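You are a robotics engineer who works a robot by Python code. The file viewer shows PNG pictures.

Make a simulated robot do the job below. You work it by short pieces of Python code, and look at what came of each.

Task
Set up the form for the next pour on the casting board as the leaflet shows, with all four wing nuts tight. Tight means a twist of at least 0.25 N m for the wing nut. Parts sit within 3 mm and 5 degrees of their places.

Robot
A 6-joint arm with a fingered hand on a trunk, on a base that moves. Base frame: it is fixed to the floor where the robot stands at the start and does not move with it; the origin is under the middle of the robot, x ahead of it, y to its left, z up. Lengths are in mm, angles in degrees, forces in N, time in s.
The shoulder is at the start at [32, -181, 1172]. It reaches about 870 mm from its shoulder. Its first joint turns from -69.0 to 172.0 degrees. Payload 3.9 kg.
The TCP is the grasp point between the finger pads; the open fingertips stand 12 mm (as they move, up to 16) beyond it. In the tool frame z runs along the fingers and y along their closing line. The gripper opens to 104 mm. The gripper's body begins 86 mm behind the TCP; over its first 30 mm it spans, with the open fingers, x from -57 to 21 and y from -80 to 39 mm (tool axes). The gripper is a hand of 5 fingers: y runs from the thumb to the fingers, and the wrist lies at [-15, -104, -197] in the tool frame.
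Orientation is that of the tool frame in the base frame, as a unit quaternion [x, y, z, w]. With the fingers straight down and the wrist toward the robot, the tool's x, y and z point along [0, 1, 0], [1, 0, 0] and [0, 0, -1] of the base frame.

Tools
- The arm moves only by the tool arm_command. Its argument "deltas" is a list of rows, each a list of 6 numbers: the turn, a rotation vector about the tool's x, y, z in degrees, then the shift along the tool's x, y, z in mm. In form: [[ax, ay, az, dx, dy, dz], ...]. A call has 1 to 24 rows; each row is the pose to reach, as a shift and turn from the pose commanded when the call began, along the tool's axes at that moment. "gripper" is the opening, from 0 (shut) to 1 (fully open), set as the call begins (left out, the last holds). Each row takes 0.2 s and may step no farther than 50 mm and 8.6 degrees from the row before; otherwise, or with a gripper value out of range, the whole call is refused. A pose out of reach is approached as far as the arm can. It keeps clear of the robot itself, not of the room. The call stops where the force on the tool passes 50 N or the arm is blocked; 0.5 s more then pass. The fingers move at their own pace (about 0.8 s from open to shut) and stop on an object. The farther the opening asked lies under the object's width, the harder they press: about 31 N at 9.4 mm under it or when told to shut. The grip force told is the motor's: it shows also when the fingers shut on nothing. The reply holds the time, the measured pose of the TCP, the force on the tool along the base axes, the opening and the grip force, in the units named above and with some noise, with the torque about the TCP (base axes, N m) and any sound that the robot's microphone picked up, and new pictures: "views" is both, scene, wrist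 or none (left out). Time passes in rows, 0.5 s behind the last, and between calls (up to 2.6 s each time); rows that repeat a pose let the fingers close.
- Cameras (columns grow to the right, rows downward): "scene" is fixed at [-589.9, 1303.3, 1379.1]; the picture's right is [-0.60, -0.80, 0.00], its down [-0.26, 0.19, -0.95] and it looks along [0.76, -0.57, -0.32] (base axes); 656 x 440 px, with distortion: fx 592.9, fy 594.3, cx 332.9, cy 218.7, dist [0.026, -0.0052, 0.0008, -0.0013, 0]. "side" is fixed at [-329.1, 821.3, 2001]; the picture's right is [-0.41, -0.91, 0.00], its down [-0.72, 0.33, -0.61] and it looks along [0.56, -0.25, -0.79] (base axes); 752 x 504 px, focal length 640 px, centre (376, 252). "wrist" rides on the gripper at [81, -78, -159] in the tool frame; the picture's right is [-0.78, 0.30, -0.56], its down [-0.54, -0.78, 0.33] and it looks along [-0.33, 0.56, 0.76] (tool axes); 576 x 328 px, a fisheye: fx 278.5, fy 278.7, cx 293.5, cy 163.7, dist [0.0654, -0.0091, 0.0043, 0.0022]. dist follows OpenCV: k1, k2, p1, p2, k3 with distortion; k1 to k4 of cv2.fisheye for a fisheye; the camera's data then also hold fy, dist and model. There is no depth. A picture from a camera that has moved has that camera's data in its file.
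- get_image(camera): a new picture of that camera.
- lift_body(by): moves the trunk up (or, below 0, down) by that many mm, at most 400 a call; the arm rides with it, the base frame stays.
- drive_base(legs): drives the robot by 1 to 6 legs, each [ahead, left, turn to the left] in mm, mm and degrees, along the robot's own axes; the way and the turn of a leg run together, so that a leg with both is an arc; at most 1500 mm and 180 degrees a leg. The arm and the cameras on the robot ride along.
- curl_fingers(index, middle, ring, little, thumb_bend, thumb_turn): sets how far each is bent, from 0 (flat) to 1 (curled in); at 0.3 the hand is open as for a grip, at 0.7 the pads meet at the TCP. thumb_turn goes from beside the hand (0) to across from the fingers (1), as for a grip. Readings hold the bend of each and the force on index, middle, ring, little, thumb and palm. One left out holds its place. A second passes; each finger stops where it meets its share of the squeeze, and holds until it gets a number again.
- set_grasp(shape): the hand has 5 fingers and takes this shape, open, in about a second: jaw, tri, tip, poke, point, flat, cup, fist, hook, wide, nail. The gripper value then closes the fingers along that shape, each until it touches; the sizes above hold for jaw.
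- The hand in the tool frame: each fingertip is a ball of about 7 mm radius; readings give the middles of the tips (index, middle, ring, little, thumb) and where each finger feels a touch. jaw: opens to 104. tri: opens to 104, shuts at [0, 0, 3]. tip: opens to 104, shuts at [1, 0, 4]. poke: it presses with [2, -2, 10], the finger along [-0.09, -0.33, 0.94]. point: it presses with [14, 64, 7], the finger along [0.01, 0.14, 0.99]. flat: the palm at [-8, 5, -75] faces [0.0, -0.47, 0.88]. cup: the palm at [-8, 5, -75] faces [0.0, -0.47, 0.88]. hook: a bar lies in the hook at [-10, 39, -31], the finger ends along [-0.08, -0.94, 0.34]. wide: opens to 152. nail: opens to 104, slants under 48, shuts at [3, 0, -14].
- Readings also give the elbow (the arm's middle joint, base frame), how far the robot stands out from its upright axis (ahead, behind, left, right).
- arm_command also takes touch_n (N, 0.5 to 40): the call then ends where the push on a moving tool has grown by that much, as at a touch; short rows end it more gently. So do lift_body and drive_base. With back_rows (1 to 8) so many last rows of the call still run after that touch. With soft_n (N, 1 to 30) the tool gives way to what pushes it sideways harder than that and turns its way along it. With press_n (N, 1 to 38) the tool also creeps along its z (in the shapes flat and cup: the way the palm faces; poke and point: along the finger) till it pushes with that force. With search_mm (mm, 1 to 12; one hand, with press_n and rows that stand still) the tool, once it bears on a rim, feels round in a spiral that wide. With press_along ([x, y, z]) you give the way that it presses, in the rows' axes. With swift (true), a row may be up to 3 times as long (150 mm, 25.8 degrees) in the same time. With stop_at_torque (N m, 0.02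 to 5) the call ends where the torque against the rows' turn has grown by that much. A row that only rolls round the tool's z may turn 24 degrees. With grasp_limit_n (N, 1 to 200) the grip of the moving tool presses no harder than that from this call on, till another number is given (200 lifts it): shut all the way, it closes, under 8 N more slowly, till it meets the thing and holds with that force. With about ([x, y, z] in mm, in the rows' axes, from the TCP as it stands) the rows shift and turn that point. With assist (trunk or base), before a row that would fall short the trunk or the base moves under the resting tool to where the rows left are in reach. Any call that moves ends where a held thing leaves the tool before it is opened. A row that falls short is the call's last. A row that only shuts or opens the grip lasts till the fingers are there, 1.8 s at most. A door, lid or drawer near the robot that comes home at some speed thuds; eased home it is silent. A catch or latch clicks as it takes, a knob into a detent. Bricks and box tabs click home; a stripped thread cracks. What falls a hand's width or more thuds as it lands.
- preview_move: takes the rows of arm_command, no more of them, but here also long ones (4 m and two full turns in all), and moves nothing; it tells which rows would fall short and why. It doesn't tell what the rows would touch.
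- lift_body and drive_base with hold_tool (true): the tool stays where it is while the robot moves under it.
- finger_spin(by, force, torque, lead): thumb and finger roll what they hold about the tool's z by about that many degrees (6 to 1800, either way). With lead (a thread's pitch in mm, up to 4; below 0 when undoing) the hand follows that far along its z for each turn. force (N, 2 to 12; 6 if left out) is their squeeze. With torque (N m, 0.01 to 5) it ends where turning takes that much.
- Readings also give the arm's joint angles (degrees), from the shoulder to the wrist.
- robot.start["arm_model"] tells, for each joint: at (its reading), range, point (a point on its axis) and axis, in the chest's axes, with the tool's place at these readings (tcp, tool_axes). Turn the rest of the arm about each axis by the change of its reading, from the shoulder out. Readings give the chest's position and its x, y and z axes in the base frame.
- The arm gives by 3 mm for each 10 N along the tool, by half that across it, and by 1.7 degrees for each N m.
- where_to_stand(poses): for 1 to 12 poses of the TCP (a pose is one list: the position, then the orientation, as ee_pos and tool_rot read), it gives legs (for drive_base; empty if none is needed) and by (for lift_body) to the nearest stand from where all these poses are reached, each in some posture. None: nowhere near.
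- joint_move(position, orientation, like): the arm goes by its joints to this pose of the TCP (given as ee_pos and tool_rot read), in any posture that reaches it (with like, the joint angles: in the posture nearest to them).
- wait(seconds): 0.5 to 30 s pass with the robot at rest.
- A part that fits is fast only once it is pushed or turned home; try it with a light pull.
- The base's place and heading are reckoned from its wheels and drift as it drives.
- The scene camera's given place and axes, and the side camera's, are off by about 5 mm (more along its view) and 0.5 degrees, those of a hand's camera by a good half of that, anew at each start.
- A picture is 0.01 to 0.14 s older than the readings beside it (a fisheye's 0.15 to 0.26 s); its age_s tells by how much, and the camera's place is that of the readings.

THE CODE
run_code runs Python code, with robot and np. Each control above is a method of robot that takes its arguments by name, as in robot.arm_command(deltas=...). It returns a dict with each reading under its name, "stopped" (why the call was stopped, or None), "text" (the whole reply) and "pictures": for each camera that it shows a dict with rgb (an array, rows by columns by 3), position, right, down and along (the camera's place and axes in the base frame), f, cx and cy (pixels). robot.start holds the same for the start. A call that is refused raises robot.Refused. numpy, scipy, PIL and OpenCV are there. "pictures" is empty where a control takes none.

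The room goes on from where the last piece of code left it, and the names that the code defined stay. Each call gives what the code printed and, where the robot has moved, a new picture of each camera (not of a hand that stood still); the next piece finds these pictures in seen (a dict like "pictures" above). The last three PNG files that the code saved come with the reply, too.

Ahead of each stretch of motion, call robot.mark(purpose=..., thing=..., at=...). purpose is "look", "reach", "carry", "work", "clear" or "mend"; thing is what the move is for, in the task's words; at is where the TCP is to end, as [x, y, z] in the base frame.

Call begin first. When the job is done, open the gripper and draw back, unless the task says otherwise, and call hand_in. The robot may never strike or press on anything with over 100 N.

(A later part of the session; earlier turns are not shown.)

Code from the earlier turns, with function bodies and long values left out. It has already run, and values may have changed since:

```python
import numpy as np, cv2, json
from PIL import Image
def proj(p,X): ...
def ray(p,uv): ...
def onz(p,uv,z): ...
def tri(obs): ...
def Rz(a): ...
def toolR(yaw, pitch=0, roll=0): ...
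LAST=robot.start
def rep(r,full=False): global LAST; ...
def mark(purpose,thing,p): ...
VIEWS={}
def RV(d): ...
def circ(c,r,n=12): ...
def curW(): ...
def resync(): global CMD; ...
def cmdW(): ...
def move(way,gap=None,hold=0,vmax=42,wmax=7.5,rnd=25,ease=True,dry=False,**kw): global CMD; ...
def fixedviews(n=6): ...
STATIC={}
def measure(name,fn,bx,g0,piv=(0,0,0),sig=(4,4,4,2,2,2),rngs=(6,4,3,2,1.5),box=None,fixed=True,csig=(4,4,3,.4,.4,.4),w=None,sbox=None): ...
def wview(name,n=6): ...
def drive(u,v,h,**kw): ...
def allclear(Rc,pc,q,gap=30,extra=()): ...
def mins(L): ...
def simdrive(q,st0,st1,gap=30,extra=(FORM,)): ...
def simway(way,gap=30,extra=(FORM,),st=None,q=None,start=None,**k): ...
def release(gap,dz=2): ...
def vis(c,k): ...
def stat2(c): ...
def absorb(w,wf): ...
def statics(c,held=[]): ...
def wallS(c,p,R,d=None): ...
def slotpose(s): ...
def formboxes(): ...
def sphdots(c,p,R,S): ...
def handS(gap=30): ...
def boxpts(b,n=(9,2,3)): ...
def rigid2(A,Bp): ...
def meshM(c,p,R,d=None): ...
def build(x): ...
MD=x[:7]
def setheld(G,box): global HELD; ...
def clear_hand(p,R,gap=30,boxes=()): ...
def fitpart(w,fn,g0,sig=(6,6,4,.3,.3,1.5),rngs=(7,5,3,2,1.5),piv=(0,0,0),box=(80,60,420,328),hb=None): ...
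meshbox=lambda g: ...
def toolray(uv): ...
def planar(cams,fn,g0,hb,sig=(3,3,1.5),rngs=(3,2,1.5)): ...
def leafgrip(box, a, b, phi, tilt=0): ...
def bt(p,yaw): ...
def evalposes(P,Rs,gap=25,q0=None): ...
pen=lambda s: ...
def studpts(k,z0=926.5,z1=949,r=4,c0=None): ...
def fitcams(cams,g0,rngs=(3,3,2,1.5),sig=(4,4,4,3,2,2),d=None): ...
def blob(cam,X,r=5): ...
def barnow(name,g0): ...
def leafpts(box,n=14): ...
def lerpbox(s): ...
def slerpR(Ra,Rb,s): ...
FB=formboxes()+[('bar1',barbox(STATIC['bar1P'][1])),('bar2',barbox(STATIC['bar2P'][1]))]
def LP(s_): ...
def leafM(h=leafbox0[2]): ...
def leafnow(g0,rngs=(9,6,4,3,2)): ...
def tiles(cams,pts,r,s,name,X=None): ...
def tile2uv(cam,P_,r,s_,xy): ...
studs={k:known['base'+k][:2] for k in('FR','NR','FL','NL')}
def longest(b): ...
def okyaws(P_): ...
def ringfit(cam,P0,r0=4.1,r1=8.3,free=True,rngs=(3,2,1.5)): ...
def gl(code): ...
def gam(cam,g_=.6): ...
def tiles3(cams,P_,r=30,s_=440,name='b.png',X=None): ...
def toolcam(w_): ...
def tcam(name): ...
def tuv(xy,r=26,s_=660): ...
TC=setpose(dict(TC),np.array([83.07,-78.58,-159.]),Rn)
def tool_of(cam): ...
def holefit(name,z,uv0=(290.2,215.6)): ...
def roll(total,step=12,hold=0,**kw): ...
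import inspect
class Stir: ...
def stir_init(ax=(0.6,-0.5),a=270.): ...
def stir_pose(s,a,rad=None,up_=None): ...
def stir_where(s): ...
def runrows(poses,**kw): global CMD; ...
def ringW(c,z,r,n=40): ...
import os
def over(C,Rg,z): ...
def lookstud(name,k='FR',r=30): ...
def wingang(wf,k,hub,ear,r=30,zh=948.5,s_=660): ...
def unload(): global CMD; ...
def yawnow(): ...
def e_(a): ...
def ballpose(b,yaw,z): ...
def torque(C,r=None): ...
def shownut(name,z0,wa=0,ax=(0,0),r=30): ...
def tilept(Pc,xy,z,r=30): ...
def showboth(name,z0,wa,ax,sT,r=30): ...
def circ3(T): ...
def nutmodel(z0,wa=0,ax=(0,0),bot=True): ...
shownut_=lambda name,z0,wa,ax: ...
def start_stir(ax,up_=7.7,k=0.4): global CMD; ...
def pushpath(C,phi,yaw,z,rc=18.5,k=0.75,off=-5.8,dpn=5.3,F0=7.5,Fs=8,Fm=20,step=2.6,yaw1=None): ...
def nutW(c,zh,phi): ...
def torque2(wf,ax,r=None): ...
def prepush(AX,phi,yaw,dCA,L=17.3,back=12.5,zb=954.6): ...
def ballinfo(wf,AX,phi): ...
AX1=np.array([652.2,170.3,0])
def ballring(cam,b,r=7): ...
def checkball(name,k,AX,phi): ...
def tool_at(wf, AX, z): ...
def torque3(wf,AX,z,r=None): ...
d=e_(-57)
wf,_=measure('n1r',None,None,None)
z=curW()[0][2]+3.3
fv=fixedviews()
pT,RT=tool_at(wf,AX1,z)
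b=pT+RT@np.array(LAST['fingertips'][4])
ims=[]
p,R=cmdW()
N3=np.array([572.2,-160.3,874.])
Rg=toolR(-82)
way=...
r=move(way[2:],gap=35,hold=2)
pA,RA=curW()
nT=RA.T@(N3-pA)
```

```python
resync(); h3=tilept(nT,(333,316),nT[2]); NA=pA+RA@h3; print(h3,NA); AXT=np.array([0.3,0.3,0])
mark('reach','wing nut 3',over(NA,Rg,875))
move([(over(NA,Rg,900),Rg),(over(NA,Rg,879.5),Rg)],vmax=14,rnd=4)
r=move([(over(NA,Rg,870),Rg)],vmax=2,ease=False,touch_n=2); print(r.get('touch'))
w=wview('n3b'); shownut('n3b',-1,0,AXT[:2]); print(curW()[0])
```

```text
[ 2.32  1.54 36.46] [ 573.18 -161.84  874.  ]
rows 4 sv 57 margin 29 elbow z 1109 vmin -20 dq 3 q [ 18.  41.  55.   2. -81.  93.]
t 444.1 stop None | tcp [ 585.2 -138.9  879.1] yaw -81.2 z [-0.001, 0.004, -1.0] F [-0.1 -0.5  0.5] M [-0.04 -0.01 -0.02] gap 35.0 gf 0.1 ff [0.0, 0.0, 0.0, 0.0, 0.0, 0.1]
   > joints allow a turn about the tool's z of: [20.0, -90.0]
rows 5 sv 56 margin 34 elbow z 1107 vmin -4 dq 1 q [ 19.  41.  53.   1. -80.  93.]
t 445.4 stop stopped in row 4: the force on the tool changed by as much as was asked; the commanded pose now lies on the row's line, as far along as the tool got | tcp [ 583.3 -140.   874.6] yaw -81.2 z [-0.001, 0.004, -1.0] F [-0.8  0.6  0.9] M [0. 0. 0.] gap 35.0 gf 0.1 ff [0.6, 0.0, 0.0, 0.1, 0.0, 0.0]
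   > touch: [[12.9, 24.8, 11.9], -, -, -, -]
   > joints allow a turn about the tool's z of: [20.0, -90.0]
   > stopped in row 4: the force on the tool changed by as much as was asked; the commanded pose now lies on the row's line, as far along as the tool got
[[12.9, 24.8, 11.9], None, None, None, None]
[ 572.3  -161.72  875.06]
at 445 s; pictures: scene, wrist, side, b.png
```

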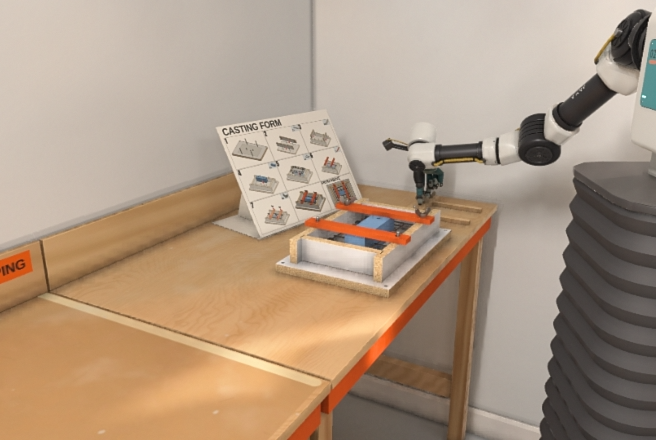

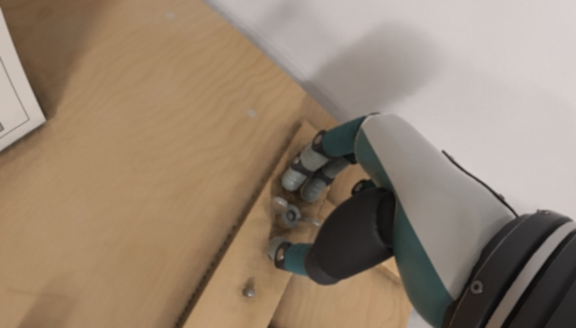

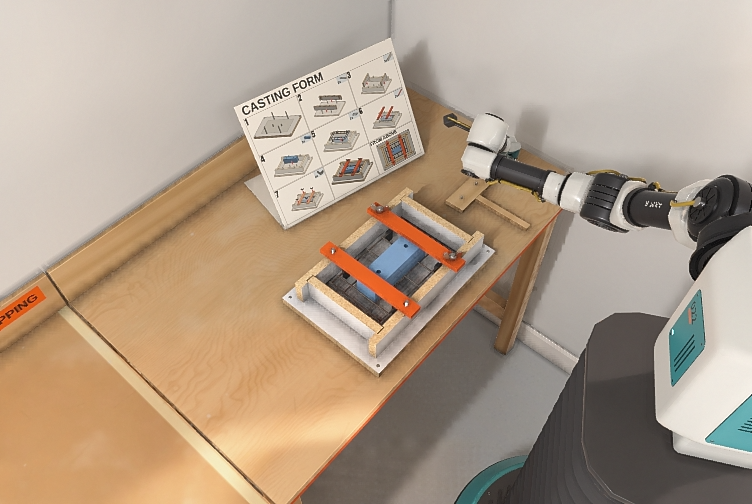

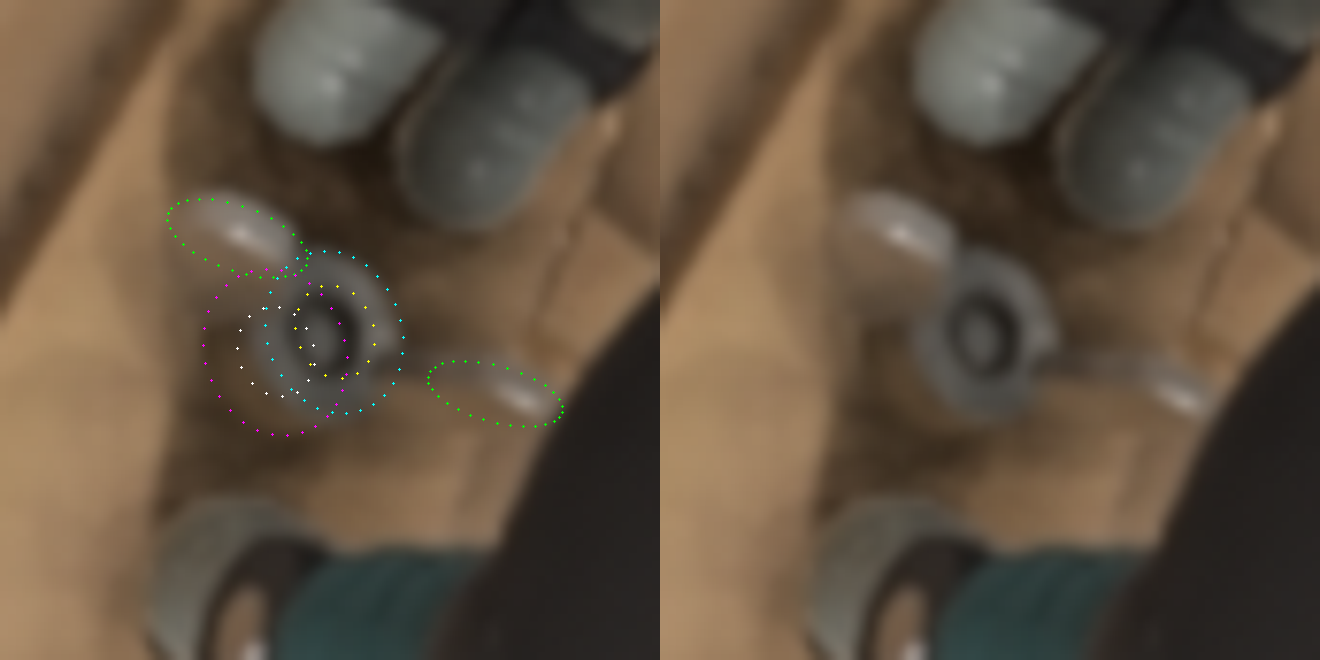

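```python
p,R=cmdW(); p2=p+[0,0,0.2]
k='FL'; c=studs[k]; Rg=toolR(72)
tg=over(np.array([c[0]-2.8,c[1]-1.8,0]),Rg,970)
way=[(p2+[0,0,40],R),(np.array([590,-30,985.]),toolR(-62)),(np.array([610,150,1000.]),toolR(-5)),(np.array([645,305,995.]),toolR(62)),(tg,Rg)]
o=simway(way,5,extra=FB)[0]; print(o); assert o['sv']>30 and o['err']>-2 and o['leaf']>20
r=runrows([(p2,R)]*8,gripper=0,grasp_limit_n=10); print(r['fingertips'],circ3(r['fingertips']))
assert r['grasp_force']>7 and 4<r['finger_gap']<12
mark('carry','wing nut 3',[c[0],c[1],953])
r=move([(p2+[0,0,24],R)],vmax=8,ease=False)
assert r['grasp_force']>5 and r['finger_gap']>3
r=move(way,hold=2,wmax=8.2); print(r['fingertips'],circ3(r['fingertips'])); resync()
wf,_=measure('n3c',None,None,None); pT,RT=tool_of(wf); pA,RA=curW()
print('tool cam',pT,RT[:,2],'arm',pA,RA[:,2]); sT=RT.T@(np.array([*c,949])-pT); print('stud top in tool',sT)
showboth('n3c',0.5,9,(0.5,1.0),sT,r=26)
```

```text
{'leaf': 157, 'room': 123, 'table': 16, 'far': 32, 'near': 137, 'eR': 57, 'eL': 63, 'coreP': 68, 'sFL': 10, 'sFR': 41, 'sNL': 180, 'sNR': 142, 'bar1': 19, 'bar2': 47, 'armroom': 225, 'arm': 61, 'sv': 52, 'mg': 17, 'err': 0}
rows 8 sv 57 margin 34 elbow z 1109 vmin -3 dq 1 q [ 19.  41.  54.   2. -81.  93.]
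t 448.3 stop None | tcp [ 583.7 -140.   874.8] yaw -81.2 z [0.001, 0.004, -1.0] F [ 0.6  1.  -0.3] M [-0.04 -0.02 -0.01] gap 6.0 gf 9.5 ff [5.5, 4.0, 0.1, 0.0, 8.6, 0.0]
   > mean force: [0.46, 0.57, 0.84]
   > touch: [[4.9, 4.4, 4.8], [-6.6, 7.3, 3.0], -, -, [0.1, -6.9, 3.3]]
   > joints allow a turn about the tool's z of: [20.0, -90.0]
[[8.4, 6.2, 4.1], [-8.8, 11.3, 3.3], [-25.2, -6.1, -65.2], [-36.8, -6.3, -69.9], [0.1, -13.0, 2.7]] (array([-2.89, -0.31]), np.float64(13.032656446937823))
rows 3 sv 57 margin 30 elbow z 1110 vmin -16 dq 2 q [ 17.  43.  59.   4. -85.  93.]
t 449.3 stop None | tcp [ 585.1 -139.1  898. ] yaw -81.2 z [0.001, 0.004, -1.0] F [-1.2  0.7  0.1] M [-0.02 -0.01  0.03] gap 5.7 gf 9.9 ff [4.9, 5.1, 0.1, 0.0, 8.8, 0.0]
   > touch: [[5.3, 3.2, 3.9], [-6.8, 8.1, 4.0], -, -, [0.5, -7.3, 4.4]]
   > joints allow a turn about the tool's z of: [30.0, -80.0]
rows 24 sv 52 margin 17 elbow z 1069 vmin -22 dq 11 q [ 52.  15.  50.  39. -80. -53.]
t 453.4 stop stopped in row 19: the held thing left the tool; the commanded pose is now the measured one | tcp [634.5 266.3 994.3] yaw 35.6 z [-0.006, -0.011, -1.0] F [ 0.6  0.2 -0.1] M [0.01 0.02 0.  ] gap 0.0 gf 7.9 ff [0.1, 0.1, 0.0, 0.0, 0.0, 0.1]
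   > joints allow a turn about the tool's z of: [120.0, -60.0]
   > heard: thud
   > stopped in row 19: the held thing left the tool; the commanded pose is now the measured one
[[9.2, 2.2, 3.9], [-9.1, 5.9, 3.6], [-25.6, -6.5, -56.4], [-36.0, -7.8, -61.6], [-1.0, -6.5, 3.2]] (array([-0.19,  2.88]), np.float64(9.411615076418286))
cam [ 4.05  3.53  1.03 -0.4   0.02 -0.45] sd [0.32 0.24 0.14 0.06 0.07 0.04]
tool cam [634.94 246.7  995.96] [-0.01 -0.02 -1.  ] arm [631.   243.63 994.55] [-0.01 -0.01 -1.  ]
stud top in tool [51.64 56.03 45.21]
at 453 s; pictures: scene, wrist, side, a.png, b.png
```

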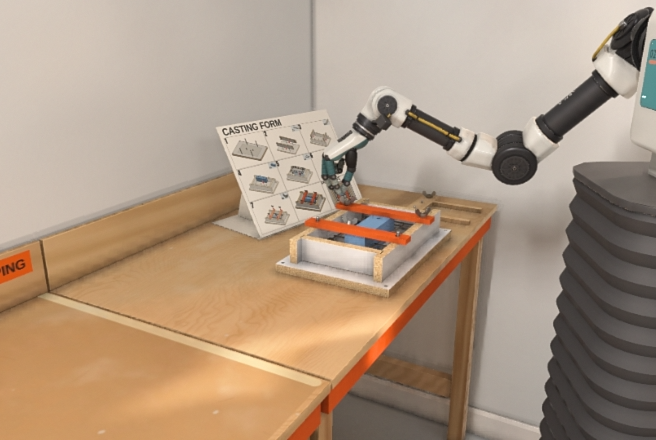

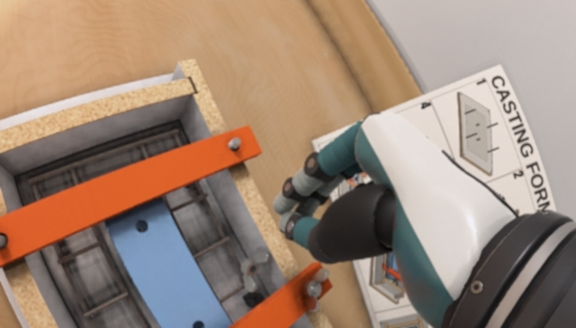

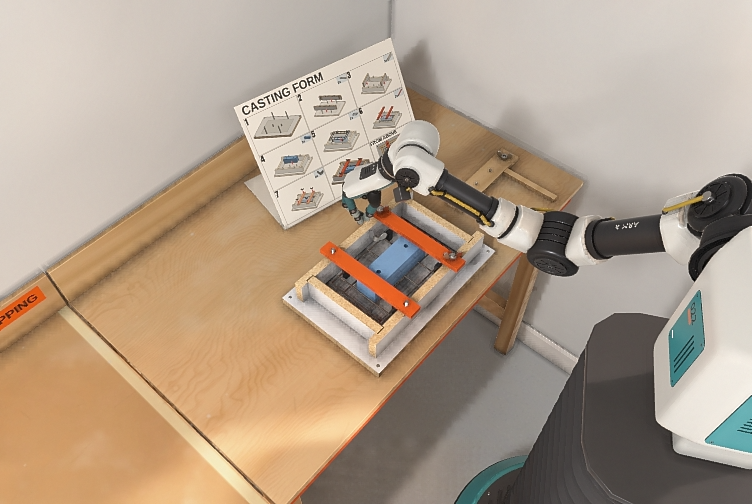

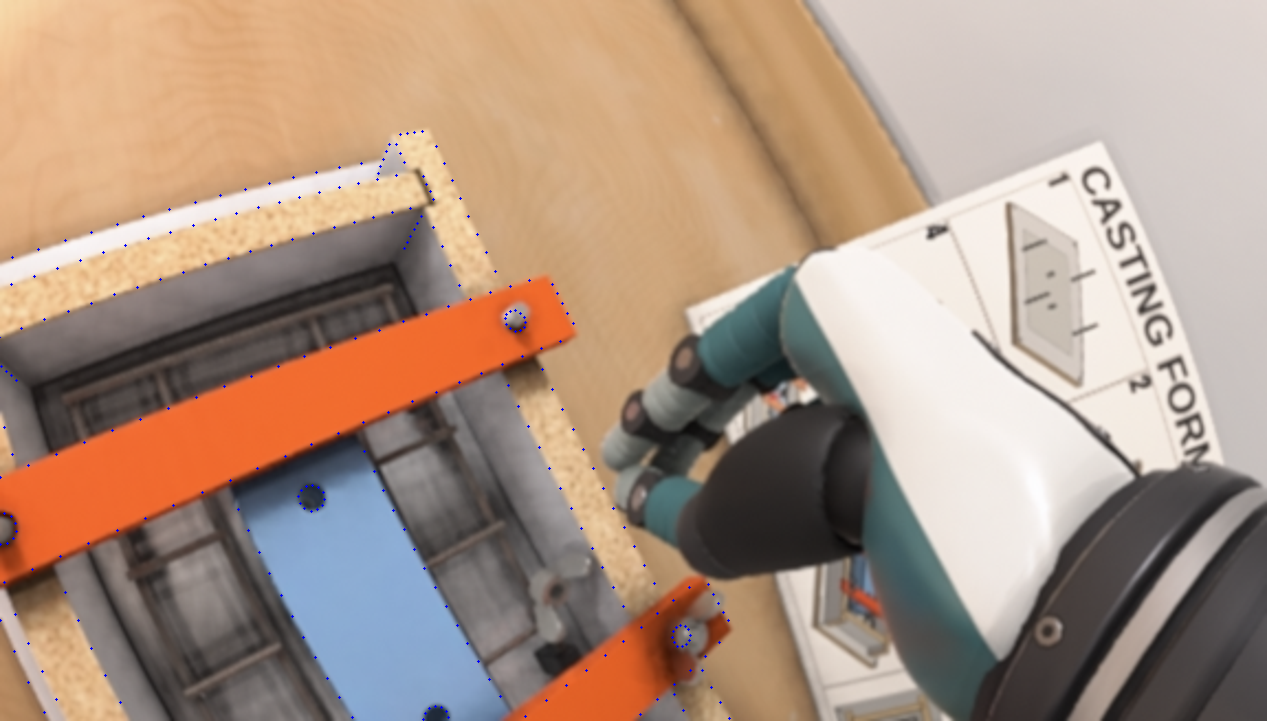

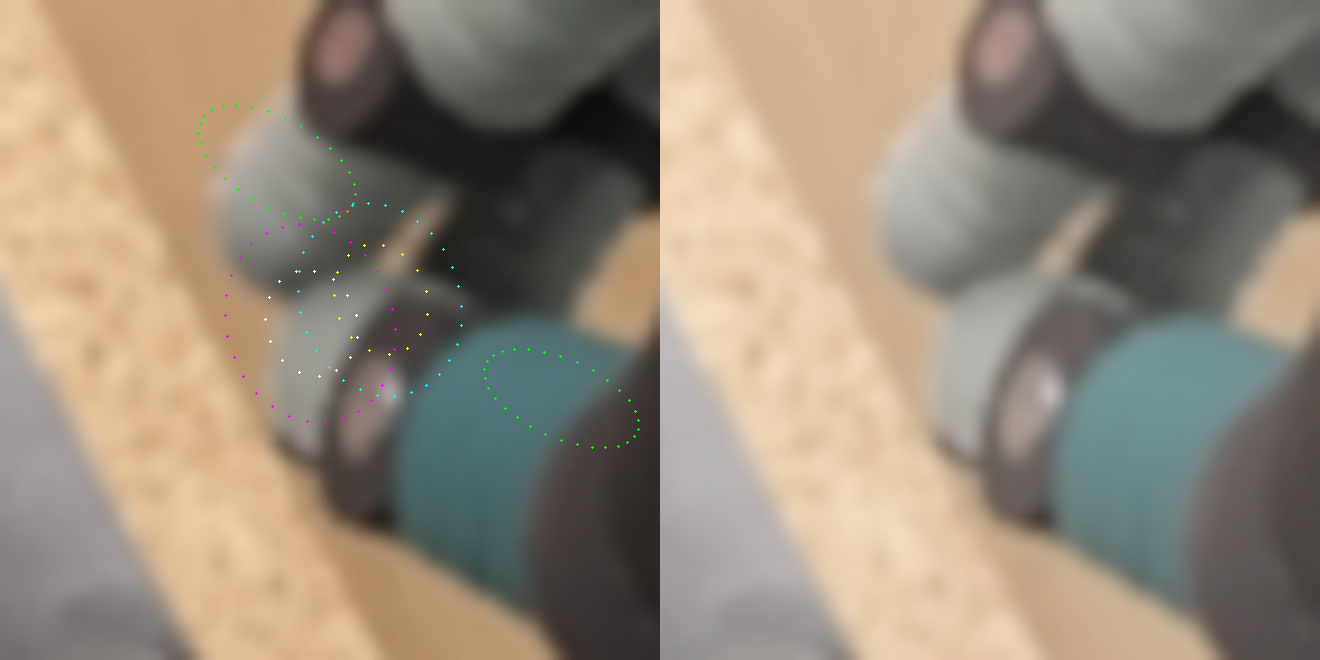

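```python
wf=VIEWS['n3c']; fv=fixedviews(n=10)
uvw=np.array([255,268.]); uvs=np.array([380,240.])
for z in (878,885,892,900): print(z,onz(wf,uvw,z).round(1),onz(fv[0],uvs,z).round(1))
Pn=onz(wf,uvw,888)
ims=[]
for cam in (wf,fv[0]):
    cam=dict(cam); cam['rgb']=(255*(cam['rgb']/255.)**.7).astype(np.uint8)
    tiles([cam],[Pn],50,700,'t.png'); ims.append(np.array(Image.open('t.png')))
os.remove('t.png'); Image.fromarray(np.hstack(ims)).save('a.png')
print(MD if not hasattr(MD,'shape') else MD.shape); print(STATIC.keys())
```

```text
878 [641.9 200.  878. ] [628.3 193.6 878. ]
885 [638.9 201.8 885. ] [624.7 197.9 885. ]
892 [635.9 203.7 892. ] [621.1 202.3 892. ]
900 [632.5 205.8 900. ] [616.9 207.2 900. ]
(7,)
dict_keys(['far', 'near', 'eR', 'eL', 'coreP', 'bar1P', 'bar2P'])
at 453 s; pictures: a.png
```

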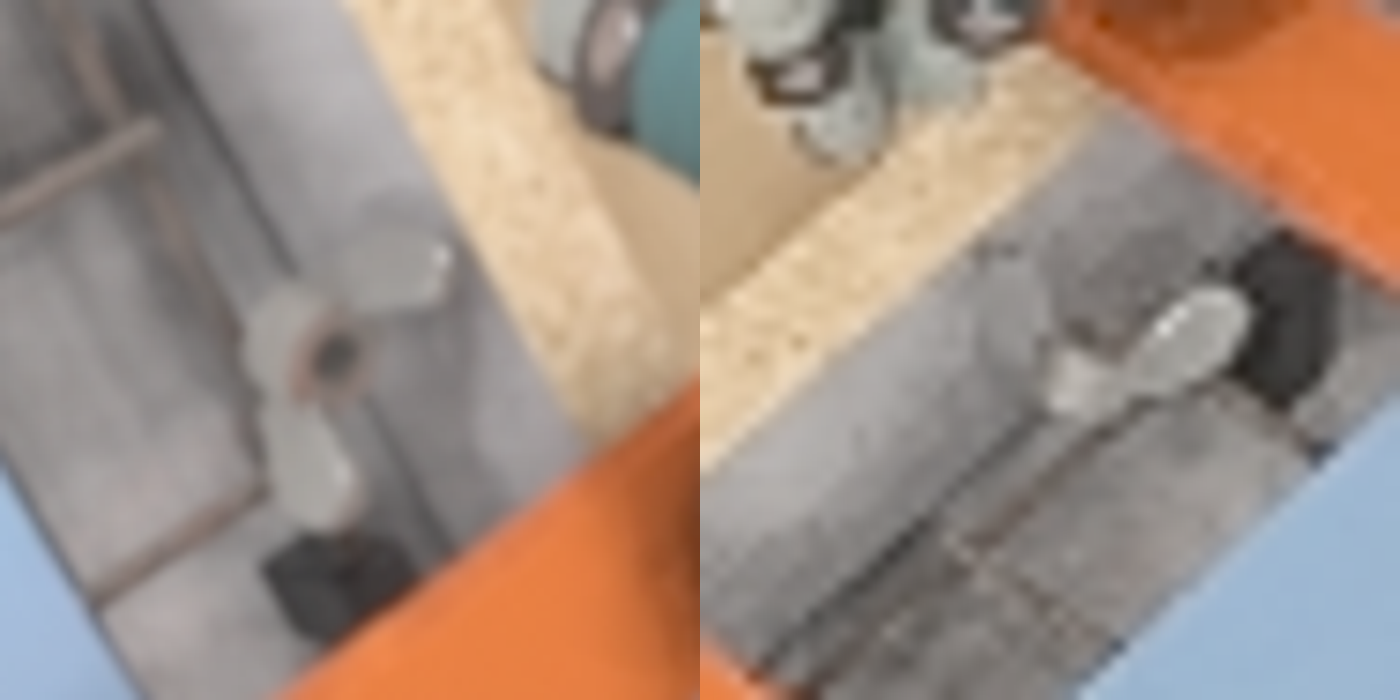

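```python
sd=fv[0]
def T2(a,b): 
    X,e=tri([(wf,tile2uv(wf,Pn,50,700,a)),(sd,tile2uv(sd,Pn,50,700,b))]); print(X.round(1),e); return X
eA=T2((402,268),(312,300)); eB=T2((315,478),(495,332)); hT_=T2((333,357),(395,352)); hB=T2((285,325),(372,392))
print(np.linalg.norm(eA-eB),np.linalg.norm((eA+eB)/2-hT_))
print(MD); 
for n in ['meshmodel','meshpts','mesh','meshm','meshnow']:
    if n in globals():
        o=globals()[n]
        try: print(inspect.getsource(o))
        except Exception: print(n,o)
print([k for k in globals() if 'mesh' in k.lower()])
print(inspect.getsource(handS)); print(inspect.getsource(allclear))
```

```text
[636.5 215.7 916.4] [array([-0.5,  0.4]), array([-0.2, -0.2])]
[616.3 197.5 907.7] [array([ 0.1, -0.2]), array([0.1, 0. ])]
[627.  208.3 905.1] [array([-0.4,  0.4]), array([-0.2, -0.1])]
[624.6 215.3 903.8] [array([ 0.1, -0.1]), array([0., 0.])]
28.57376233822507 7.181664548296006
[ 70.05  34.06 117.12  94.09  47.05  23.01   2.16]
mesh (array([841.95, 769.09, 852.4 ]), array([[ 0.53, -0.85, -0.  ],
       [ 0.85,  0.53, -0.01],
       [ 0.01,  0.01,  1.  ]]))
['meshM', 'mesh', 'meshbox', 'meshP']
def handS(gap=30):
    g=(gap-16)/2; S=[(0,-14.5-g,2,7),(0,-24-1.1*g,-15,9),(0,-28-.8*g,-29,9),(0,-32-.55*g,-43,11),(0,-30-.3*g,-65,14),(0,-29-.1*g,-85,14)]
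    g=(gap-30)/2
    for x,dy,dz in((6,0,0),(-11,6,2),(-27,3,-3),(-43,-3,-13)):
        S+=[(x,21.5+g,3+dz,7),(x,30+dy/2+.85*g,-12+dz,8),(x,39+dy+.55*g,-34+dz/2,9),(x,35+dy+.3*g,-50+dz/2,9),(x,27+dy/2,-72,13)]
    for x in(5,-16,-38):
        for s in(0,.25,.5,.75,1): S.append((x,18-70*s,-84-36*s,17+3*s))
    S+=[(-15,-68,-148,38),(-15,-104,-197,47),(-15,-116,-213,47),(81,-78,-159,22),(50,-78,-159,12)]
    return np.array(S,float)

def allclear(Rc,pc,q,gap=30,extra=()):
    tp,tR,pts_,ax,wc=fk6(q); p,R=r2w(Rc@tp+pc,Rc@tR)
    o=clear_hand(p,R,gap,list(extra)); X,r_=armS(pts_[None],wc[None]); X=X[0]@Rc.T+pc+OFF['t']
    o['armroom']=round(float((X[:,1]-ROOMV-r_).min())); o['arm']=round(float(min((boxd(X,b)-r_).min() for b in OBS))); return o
at 453 s; pictures: none, as the robot has not moved
```

```python
from scipy.spatial import ConvexHull
ND=dict(rt=7.4,rb=8.0,h=9.3,ec=(12.6,3.4),ea=10.6,eb=5.9,sl=45,th=3.4)
def nutpieces(D=None):
    D=D or ND; t=np.arange(36)*2*np.pi/36; cs,sn=np.cos(t),np.sin(t)
    hub=np.vstack([np.stack([D['rt']*cs,D['rt']*sn,0*t],1),np.stack([D['rb']*cs,D['rb']*sn,0*t-D['h']],1)]); P_=[hub]
    a=np.radians(D['sl']); x=D['ec'][0]+D['ea']*cs*np.cos(a)-D['eb']*sn*np.sin(a); z=D['ec'][1]+D['ea']*cs*np.sin(a)+D['eb']*sn*np.cos(a)
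    for s in (1,-1): P_.append(np.vstack([np.stack([s*x,0*t+y,z],1) for y in (-D['th']/2,D['th']/2)]))
    return P_   # nut frame: origin hub top, z up, x along the wings
def nutsil(cam,p,R,D=None):
    Ps=[q_@R.T+p for q_ in nutpieces(D)]; U=[proj(cam,q_) for q_ in Ps]; Hs=[ConvexHull(u) for u in U]; out=[];tan=[]
    for i,(q_,u,h) in enumerate(zip(Ps,U,Hs)):
        v=h.vertices
        for a,b in zip(v,np.roll(v,-1)):
            n=max(1,int(np.linalg.norm(q_[a]-q_[b])/1.5))
            for s in (np.arange(n)+.5)/n:
                X=q_[a]*(1-s)+q_[b]*s; uu=proj(cam,X)[0]
                if any((Hs[j].equations[:,:2]@uu+Hs[j].equations[:,2]).max()<0.3 for j in range(3) if j!=i): continue
                out.append(X); d=q_[b]-q_[a]; tan.append(d/np.linalg.norm(d))
    return np.array(out),np.array(tan)
def nutov(cam,p,R,D=None):
    s,_=nutsil(cam,p,R,D); return [(s,(0,255,0)),(circ((0,0,0),4.1,20)[0]@R.T+p,(255,255,0)),(circ((0,0,0),ND['rt'],30)[0]@R.T+p,(0,255,255))]
def shown(items,r=32,s_=440,name='a.png',g=.7):
    top=[];bot=[]
    for cam,p,R in items:
        c2=dict(cam); c2['rgb']=(255*(cam['rgb']/255.)**g).astype(np.uint8)
        tiles([c2],[p],r,s_,'t.png',nutov(cam,p,R)); top.append(np.array(Image.open('t.png'))); tiles([c2],[p],r,s_,'t.png'); bot.append(np.array(Image.open('t.png')))
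    os.remove('t.png'); Image.fromarray(np.vstack([np.hstack(top),np.hstack(bot)])).save(name)
ex=eA-eB; ex/=np.linalg.norm(ex); ez=(eA+eB)/2-hT_; ez-=ex*(ez@ex); ez/=np.linalg.norm(ez); RN=np.stack([ex,np.cross(ez,ex),ez],1); pN=hT_.copy(); print(RN)
shown([(wf,pN,RN),(sd,pN,RN)],s_=620)
shown([(VIEWS['n2k'],np.array([652.2,170.3,948.6]),Rz(39)),(VIEWS['n2g'],np.array([452.9,170.5,951]),Rz(34)),(sd,np.array([452.9,170.5,948.6]),Rz(42))],name='b.png')
```

```text
[[ 0.71 -0.69 -0.14]
 [ 0.64  0.71 -0.29]
 [ 0.3   0.11  0.95]]
at 453 s; pictures: a.png, b.png
```

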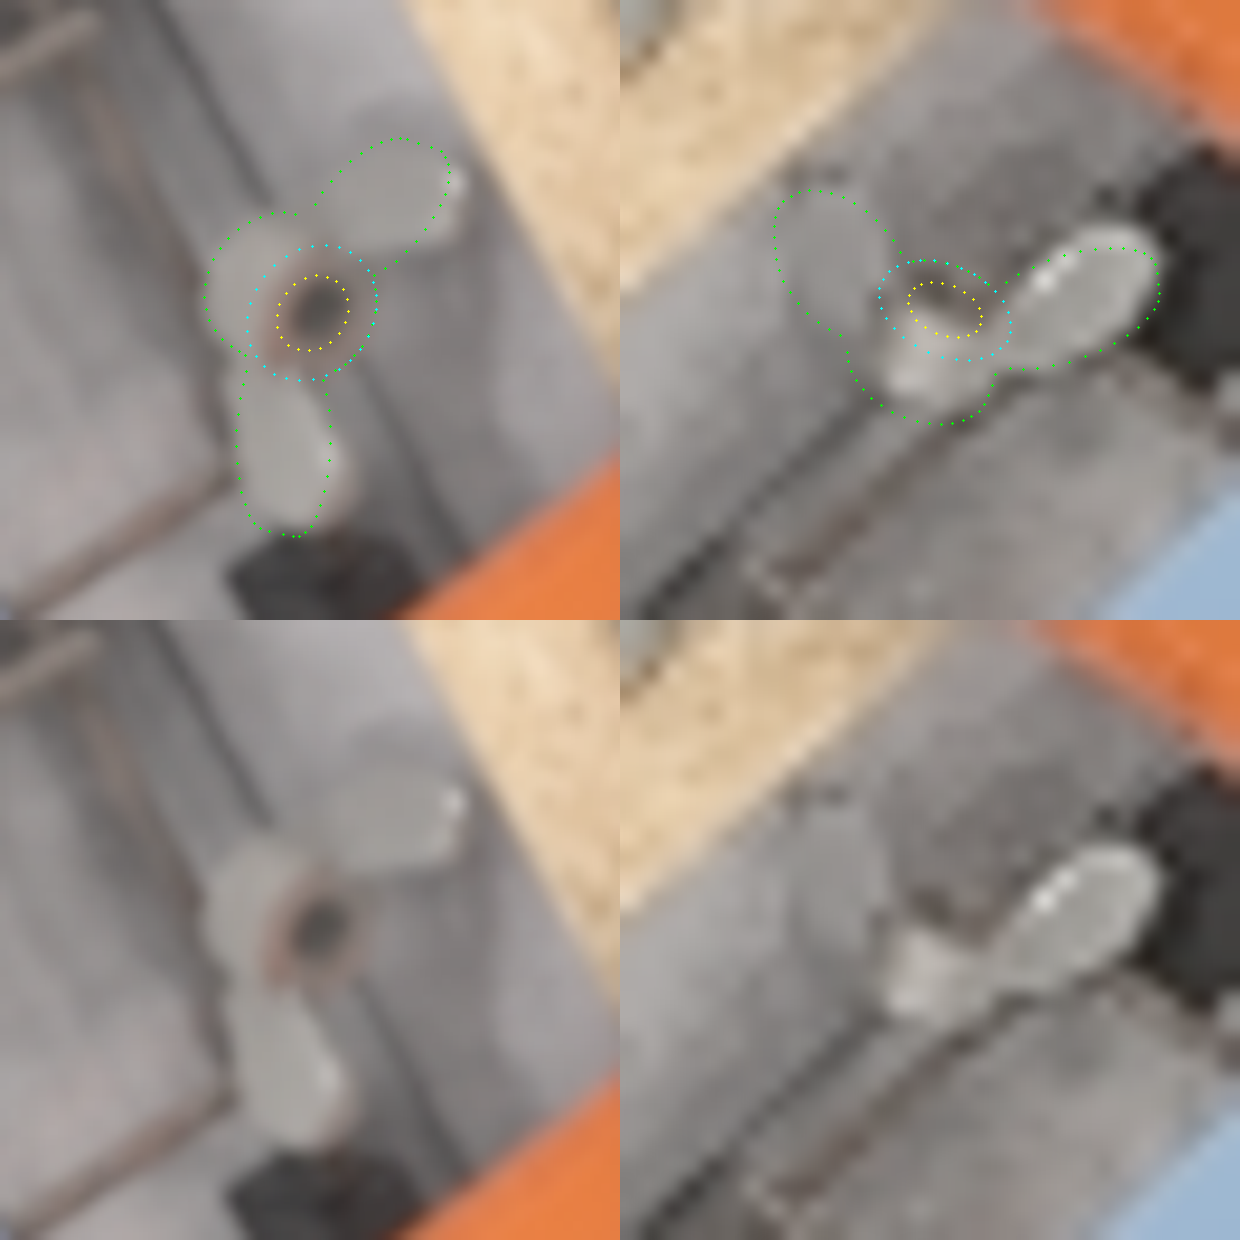

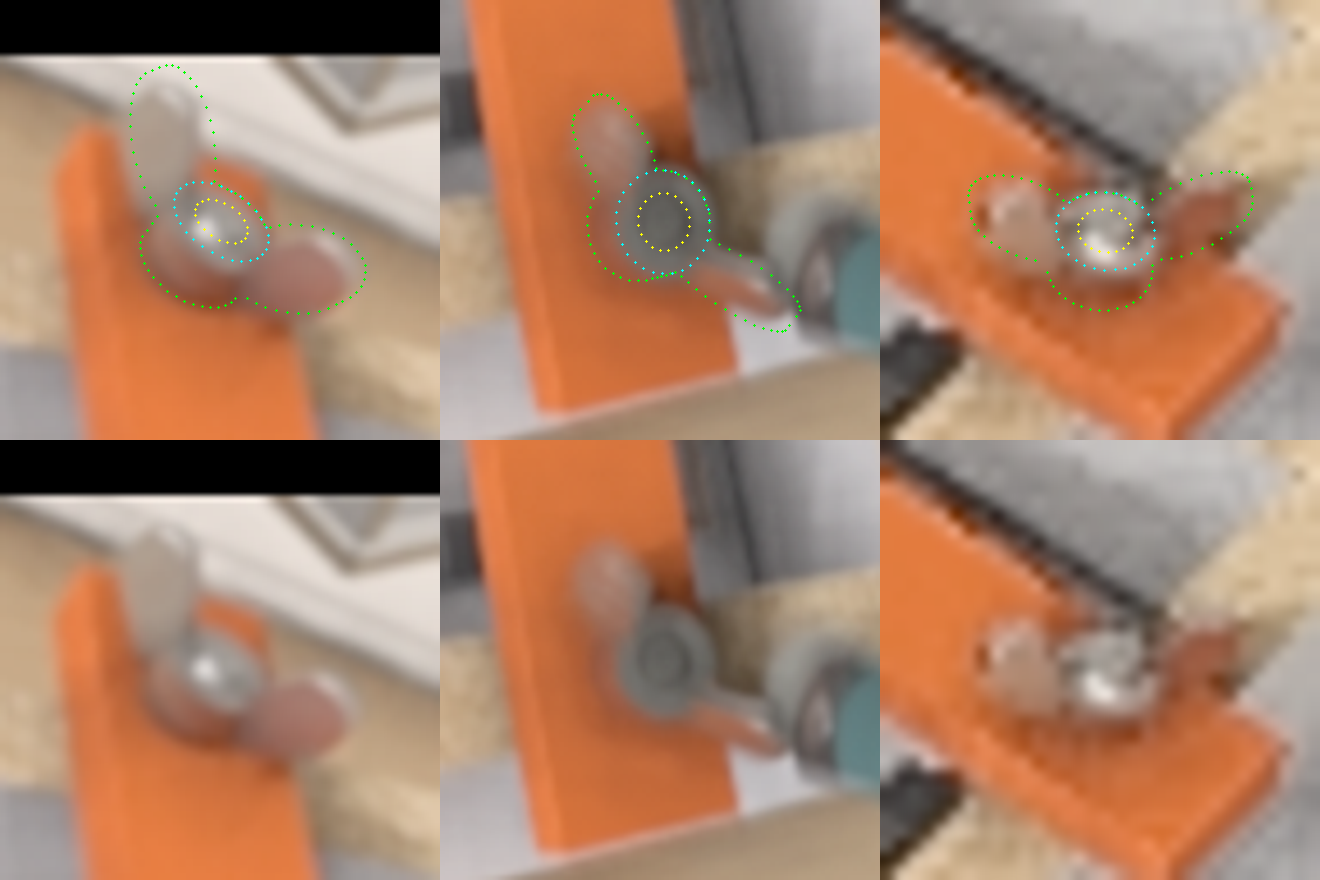

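```python
from scipy.optimize import least_squares
def sdist(cam,p,R,D,uv):
    Hs=[ConvexHull(proj(cam,q_@R.T+p)) for q_ in nutpieces(D)]
    return np.min([(uv@h.equations[:,:2].T+h.equations[:,2]).max(1) for h in Hs],0)
def uvs_(cam,P_,r,s_,pts): return np.array([tile2uv(cam,P_,r,s_,x) for x in pts])
pN0=hT_.copy()
A_w=uvs_(wf,pN0,32,620,[(365,150),(410,138),(450,150),(467,180),(458,225),(430,245),(385,252),(205,300),(215,245),(260,215),(235,440),(245,490),(295,528),(335,510),(352,465),(335,410),(372,310)])
A_s=uvs_(sd,pN0,32,620,[(420,270),(470,228),(510,228),(540,265),(525,310),(470,350),(410,372),(175,240),(200,185),(235,190),(262,240),(175,290),(265,378),(320,408)])
hole_w=tile2uv(wf,pN0,32,620,(319,312)); p1=np.array([652.2,170.3,948.6]); p2_=np.array([452.9,170.5,951])
A_1=uvs_(VIEWS['n2k'],p1,32,440,[(122,130),(135,95),(165,83),(195,100),(198,150),(270,245),(320,233),(352,258),(345,297),(305,320),(265,312),(150,255),(175,295),(215,305)])
A_2=uvs_(VIEWS['n2g'],p2_,32,440,[(135,140),(165,98),(203,122),(340,312),(320,272),(290,300),(275,220),(230,165)])
def mkD(x): D=dict(ND); D.update(ec=(x[0],x[1]),ea=x[2],eb=x[3],sl=x[4],th=x[5],h=x[6]); return D
d0=np.array([12.6,3.4,10.,6,45,3.4,9.3])
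def res(x):
    D=mkD(d0+x[:7]); p=pN0+x[7:10]; R=RV(x[10:13])@RN
    return np.concatenate([sdist(wf,p,R,D,A_w)/.4,sdist(sd,p,R,D,A_s)/.4,(proj(wf,p)[0]-hole_w)/.3,
      sdist(VIEWS['n2k'],p1+x[13:16],Rz(39+x[16]),D,A_1)/.4,sdist(VIEWS['n2g'],p2_+x[17:20],Rz(34+x[20]),D,A_2)/.4,
      x[:7]/[1.5,1.5,1.5,1,10,.5,.7],x[7:10]/5,x[10:13]/30,x[13:17]/[1,1,.7,5],x[17:21]/[1,1,1,8]])
s=least_squares(res,np.zeros(21),loss='soft_l1',diff_step=None,x_scale=1.); x=s.x; ND=mkD(d0+x[:7]); pN=pN0+x[7:10]; RNf=RV(x[10:13])@RN
print(ND,pN,RNf,s.cost); print(np.sqrt(np.diag(np.linalg.inv(s.jac.T@s.jac)))[7:13])
shown([(wf,pN,RNf),(sd,pN,RNf)],s_=620)
Ps=[q_@RNf.T+pN for q_ in nutpieces()]
for q_ in Ps: print(q_.min(0),q_.max(0))
```

```text
{'rt': 7.4, 'rb': 8.0, 'h': np.float64(8.947983529928472), 'ec': (np.float64(13.878512271595584), np.float64(2.9962310492672044)), 'ea': np.float64(8.177074611227333), 'eb': np.float64(5.688654710267386), 'sl': np.float64(60.052081280046885), 'th': np.float64(3.134906717368815)} [626.09 208.97 909.34] [[ 0.74 -0.67  0.08]
 [ 0.62  0.62 -0.47]
 [ 0.27  0.4   0.88]] 26.787803633239086
[0.54 0.41 1.26 2.85 2.99 2.47]
[617.38 202.47 897.66] [633.45 220.22 912.89]
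[630.57 210.71 907.64] [642.55 221.63 923.68]
[610.49 191.83 901.27] [621.72 206.03 915.27]
at 453 s; pictures: a.png
```

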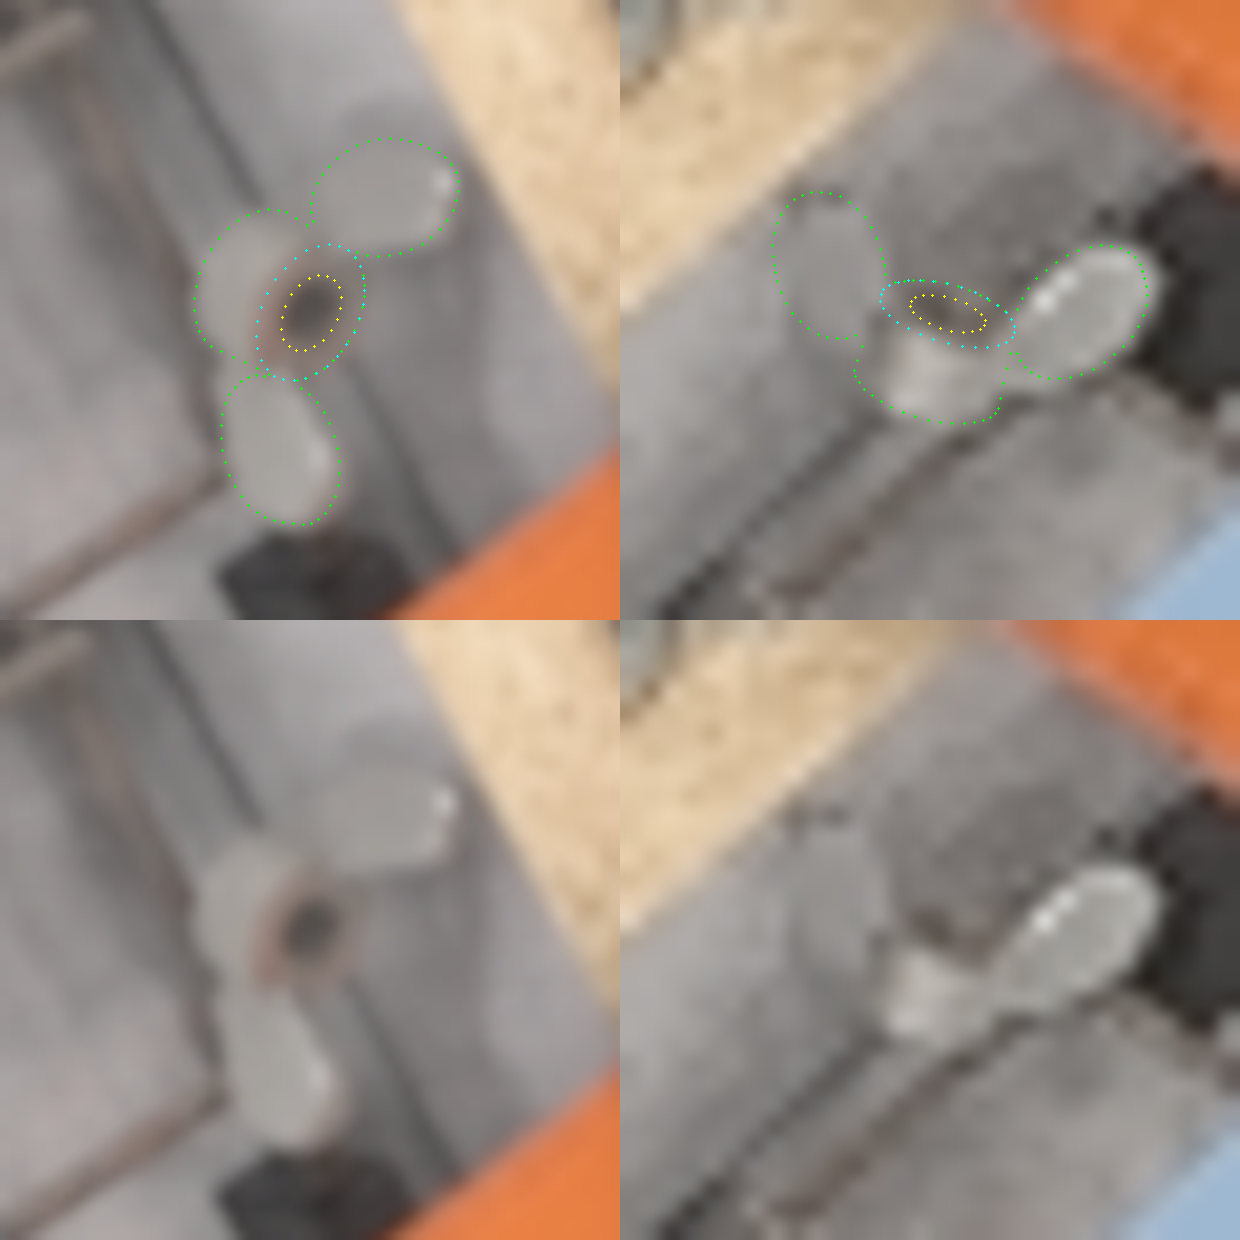

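```python
def onx(cam,uv,x): d=ray(cam,np.array(uv,float)); o=np.array(cam['position'],float); return o+d*(x-o[0])/d[0]
def big(name,box,k,out,X=None,g=.7):
    im=(255*(VIEWS[name]['rgb']/255.)**g).astype(np.uint8); im=np.array(Image.fromarray(im).crop(box).resize(((box[2]-box[0])*k,(box[3]-box[1])*k),Image.BICUBIC))
    for XX,col in X or []:
        for u in proj(TC,XX): cv2.circle(im,(int((u[0]+.5-box[0])*k),int((u[1]+.5-box[1])*k)),1,col,-1)
    for x in range(box[0],box[2],10):
        cv2.line(im,((x-box[0])*k,0),((x-box[0])*k,8),(255,0,0),1)
    Image.fromarray(im).save(out)
big('n2f',(250,100,430,300),6,'a.png')
ims=[]
Pch=np.array([621,188,900.])
for cam in (wf,sd,VIEWS['n2g']):
    cam=dict(cam); cam['rgb']=(255*(cam['rgb']/255.)**.6).astype(np.uint8)
    W_=[(np.linspace([621.2,150,896],[621.2,260,896],40),(255,0,0)),(np.linspace([585,197.8,898.2],[625,197.8,898.2],20),(255,0,0))]
    tiles([cam],[Pch],40,460,'t.png',W_); ims.append(np.array(Image.open('t.png')))
os.remove('t.png'); Image.fromarray(np.hstack(ims)).save('b.png')
```

```text
at 453 s; pictures: a.png, b.png
```

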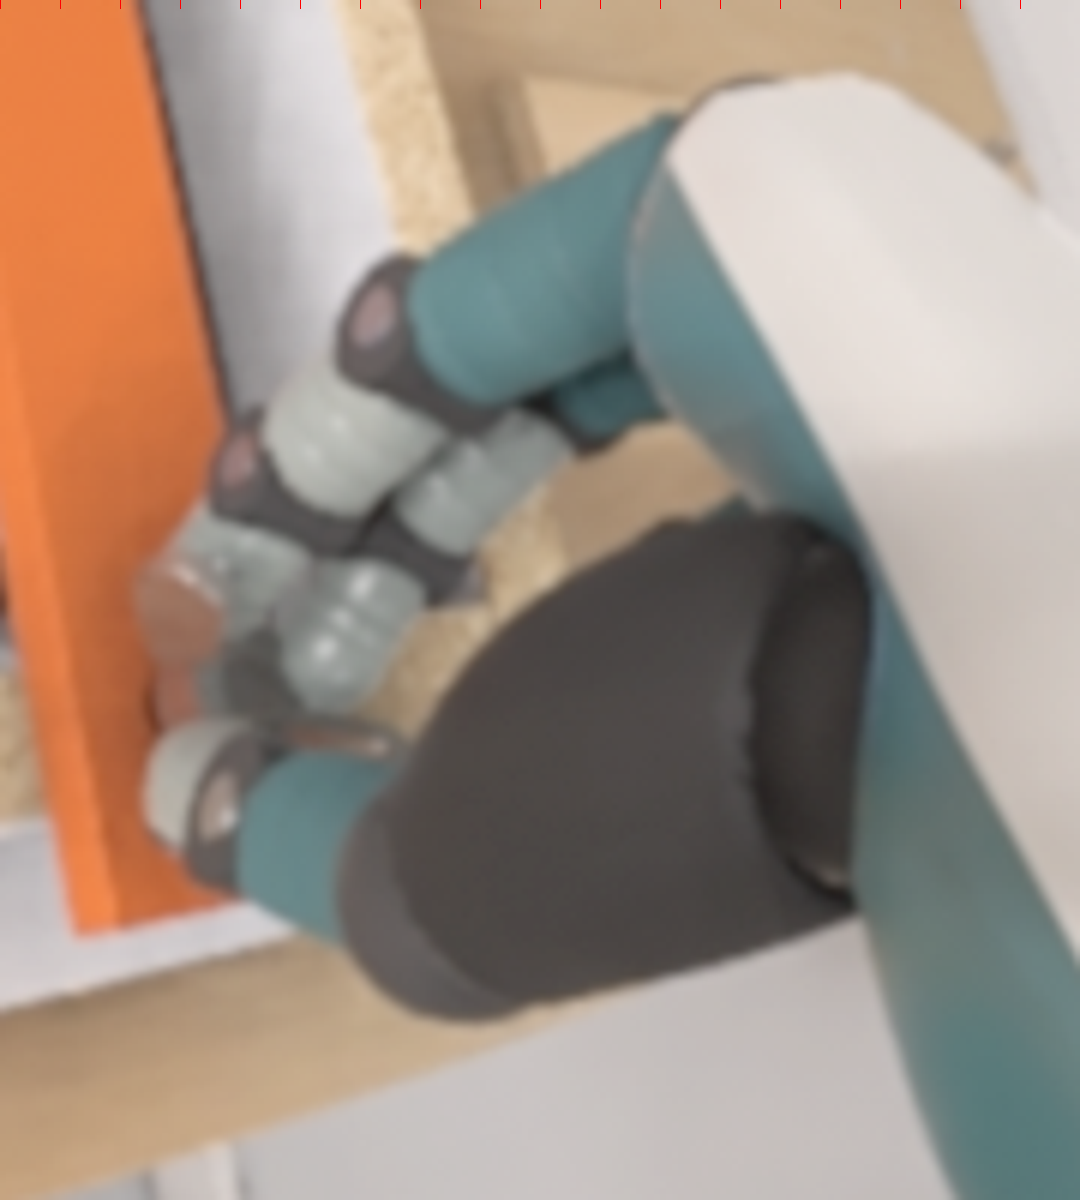

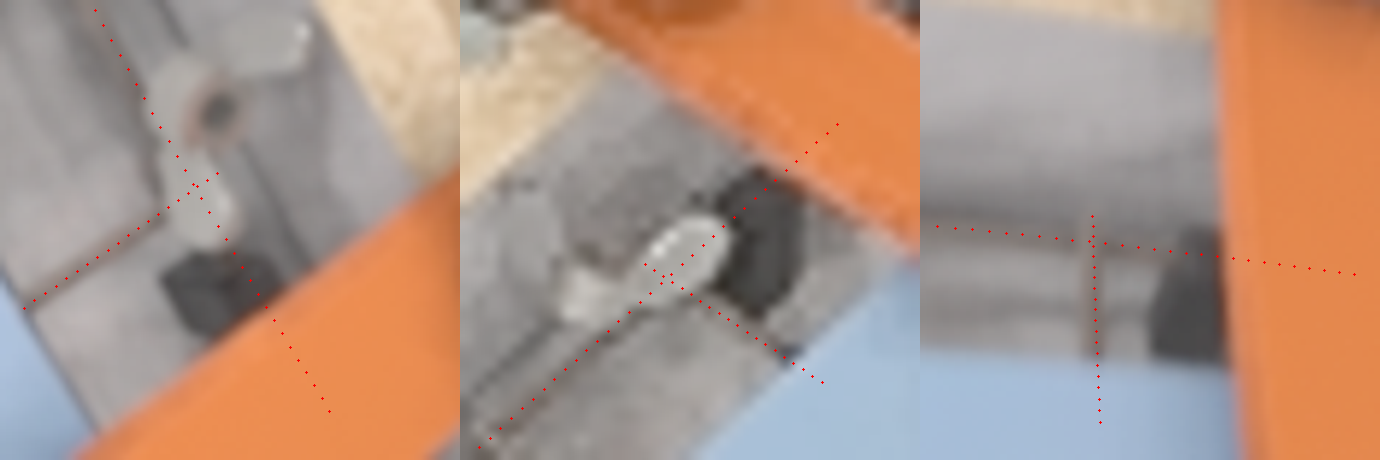

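```python
def bp(xy,box=(250,100),k=6): return (xy[0]/k+box[0]-.5,xy[1]/k+box[1]-.5)
for nm,xy,xs in [('idx DIP pin',(235,463),(15,17,19)),('idx PIP pin',(372,315),(15,17,19)),('idx PIP mid',(440,365),(7,9)),('idx DIP mid',(295,510),(8,9)),('th IP pin',(218,808),(7,9,11)),('th MCP mid',(455,905),(-2,0,2)),('idx MCP',(700,240),(4,7))]:
    print(nm,[onx(TC,bp(xy),x).round(1).tolist() for x in xs])
print(VIEWS['n2f']['raw']['tips'] if 'tips' in VIEWS['n2f']['raw'] else VIEWS['n2f'].get('tips'))
S=handS(9); big('n2f',(250,100,430,300),6,'a.png',[(ballring(TC,s[:3],s[3]),(255,0,0)) for s in S[:11]])
```

```text
idx DIP pin [[15.0, 22.2, -5.4], [17.0, 19.2, -9.9], [19.0, 16.3, -14.5]]
idx PIP pin [[15.0, 35.0, -26.5], [17.0, 31.7, -30.3], [19.0, 28.3, -34.2]]
idx PIP mid [[7.0, 31.6, -30.4], [9.0, 28.7, -33.8]]
idx DIP mid [[8.0, 18.2, -10.3], [9.0, 16.9, -12.3]]
th IP pin [[7.0, -20.0, -14.1], [9.0, -21.6, -17.9], [11.0, -23.1, -21.7]]
th MCP mid [[-2.0, -30.0, -45.2], [0.0, -31.2, -47.9], [2.0, -32.3, -50.6]]
idx MCP [[4.0, 33.5, -66.3], [7.0, 29.3, -69.8]]
[[  8.6  10.2   2.9]
 [ -8.7  10.2   2.9]
 [-24.9  -3.6 -65.1]
 [-36.6  -5.1 -70.2]
 [ -0.2 -11.9   2.7]]
at 453 s; pictures: a.png
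```

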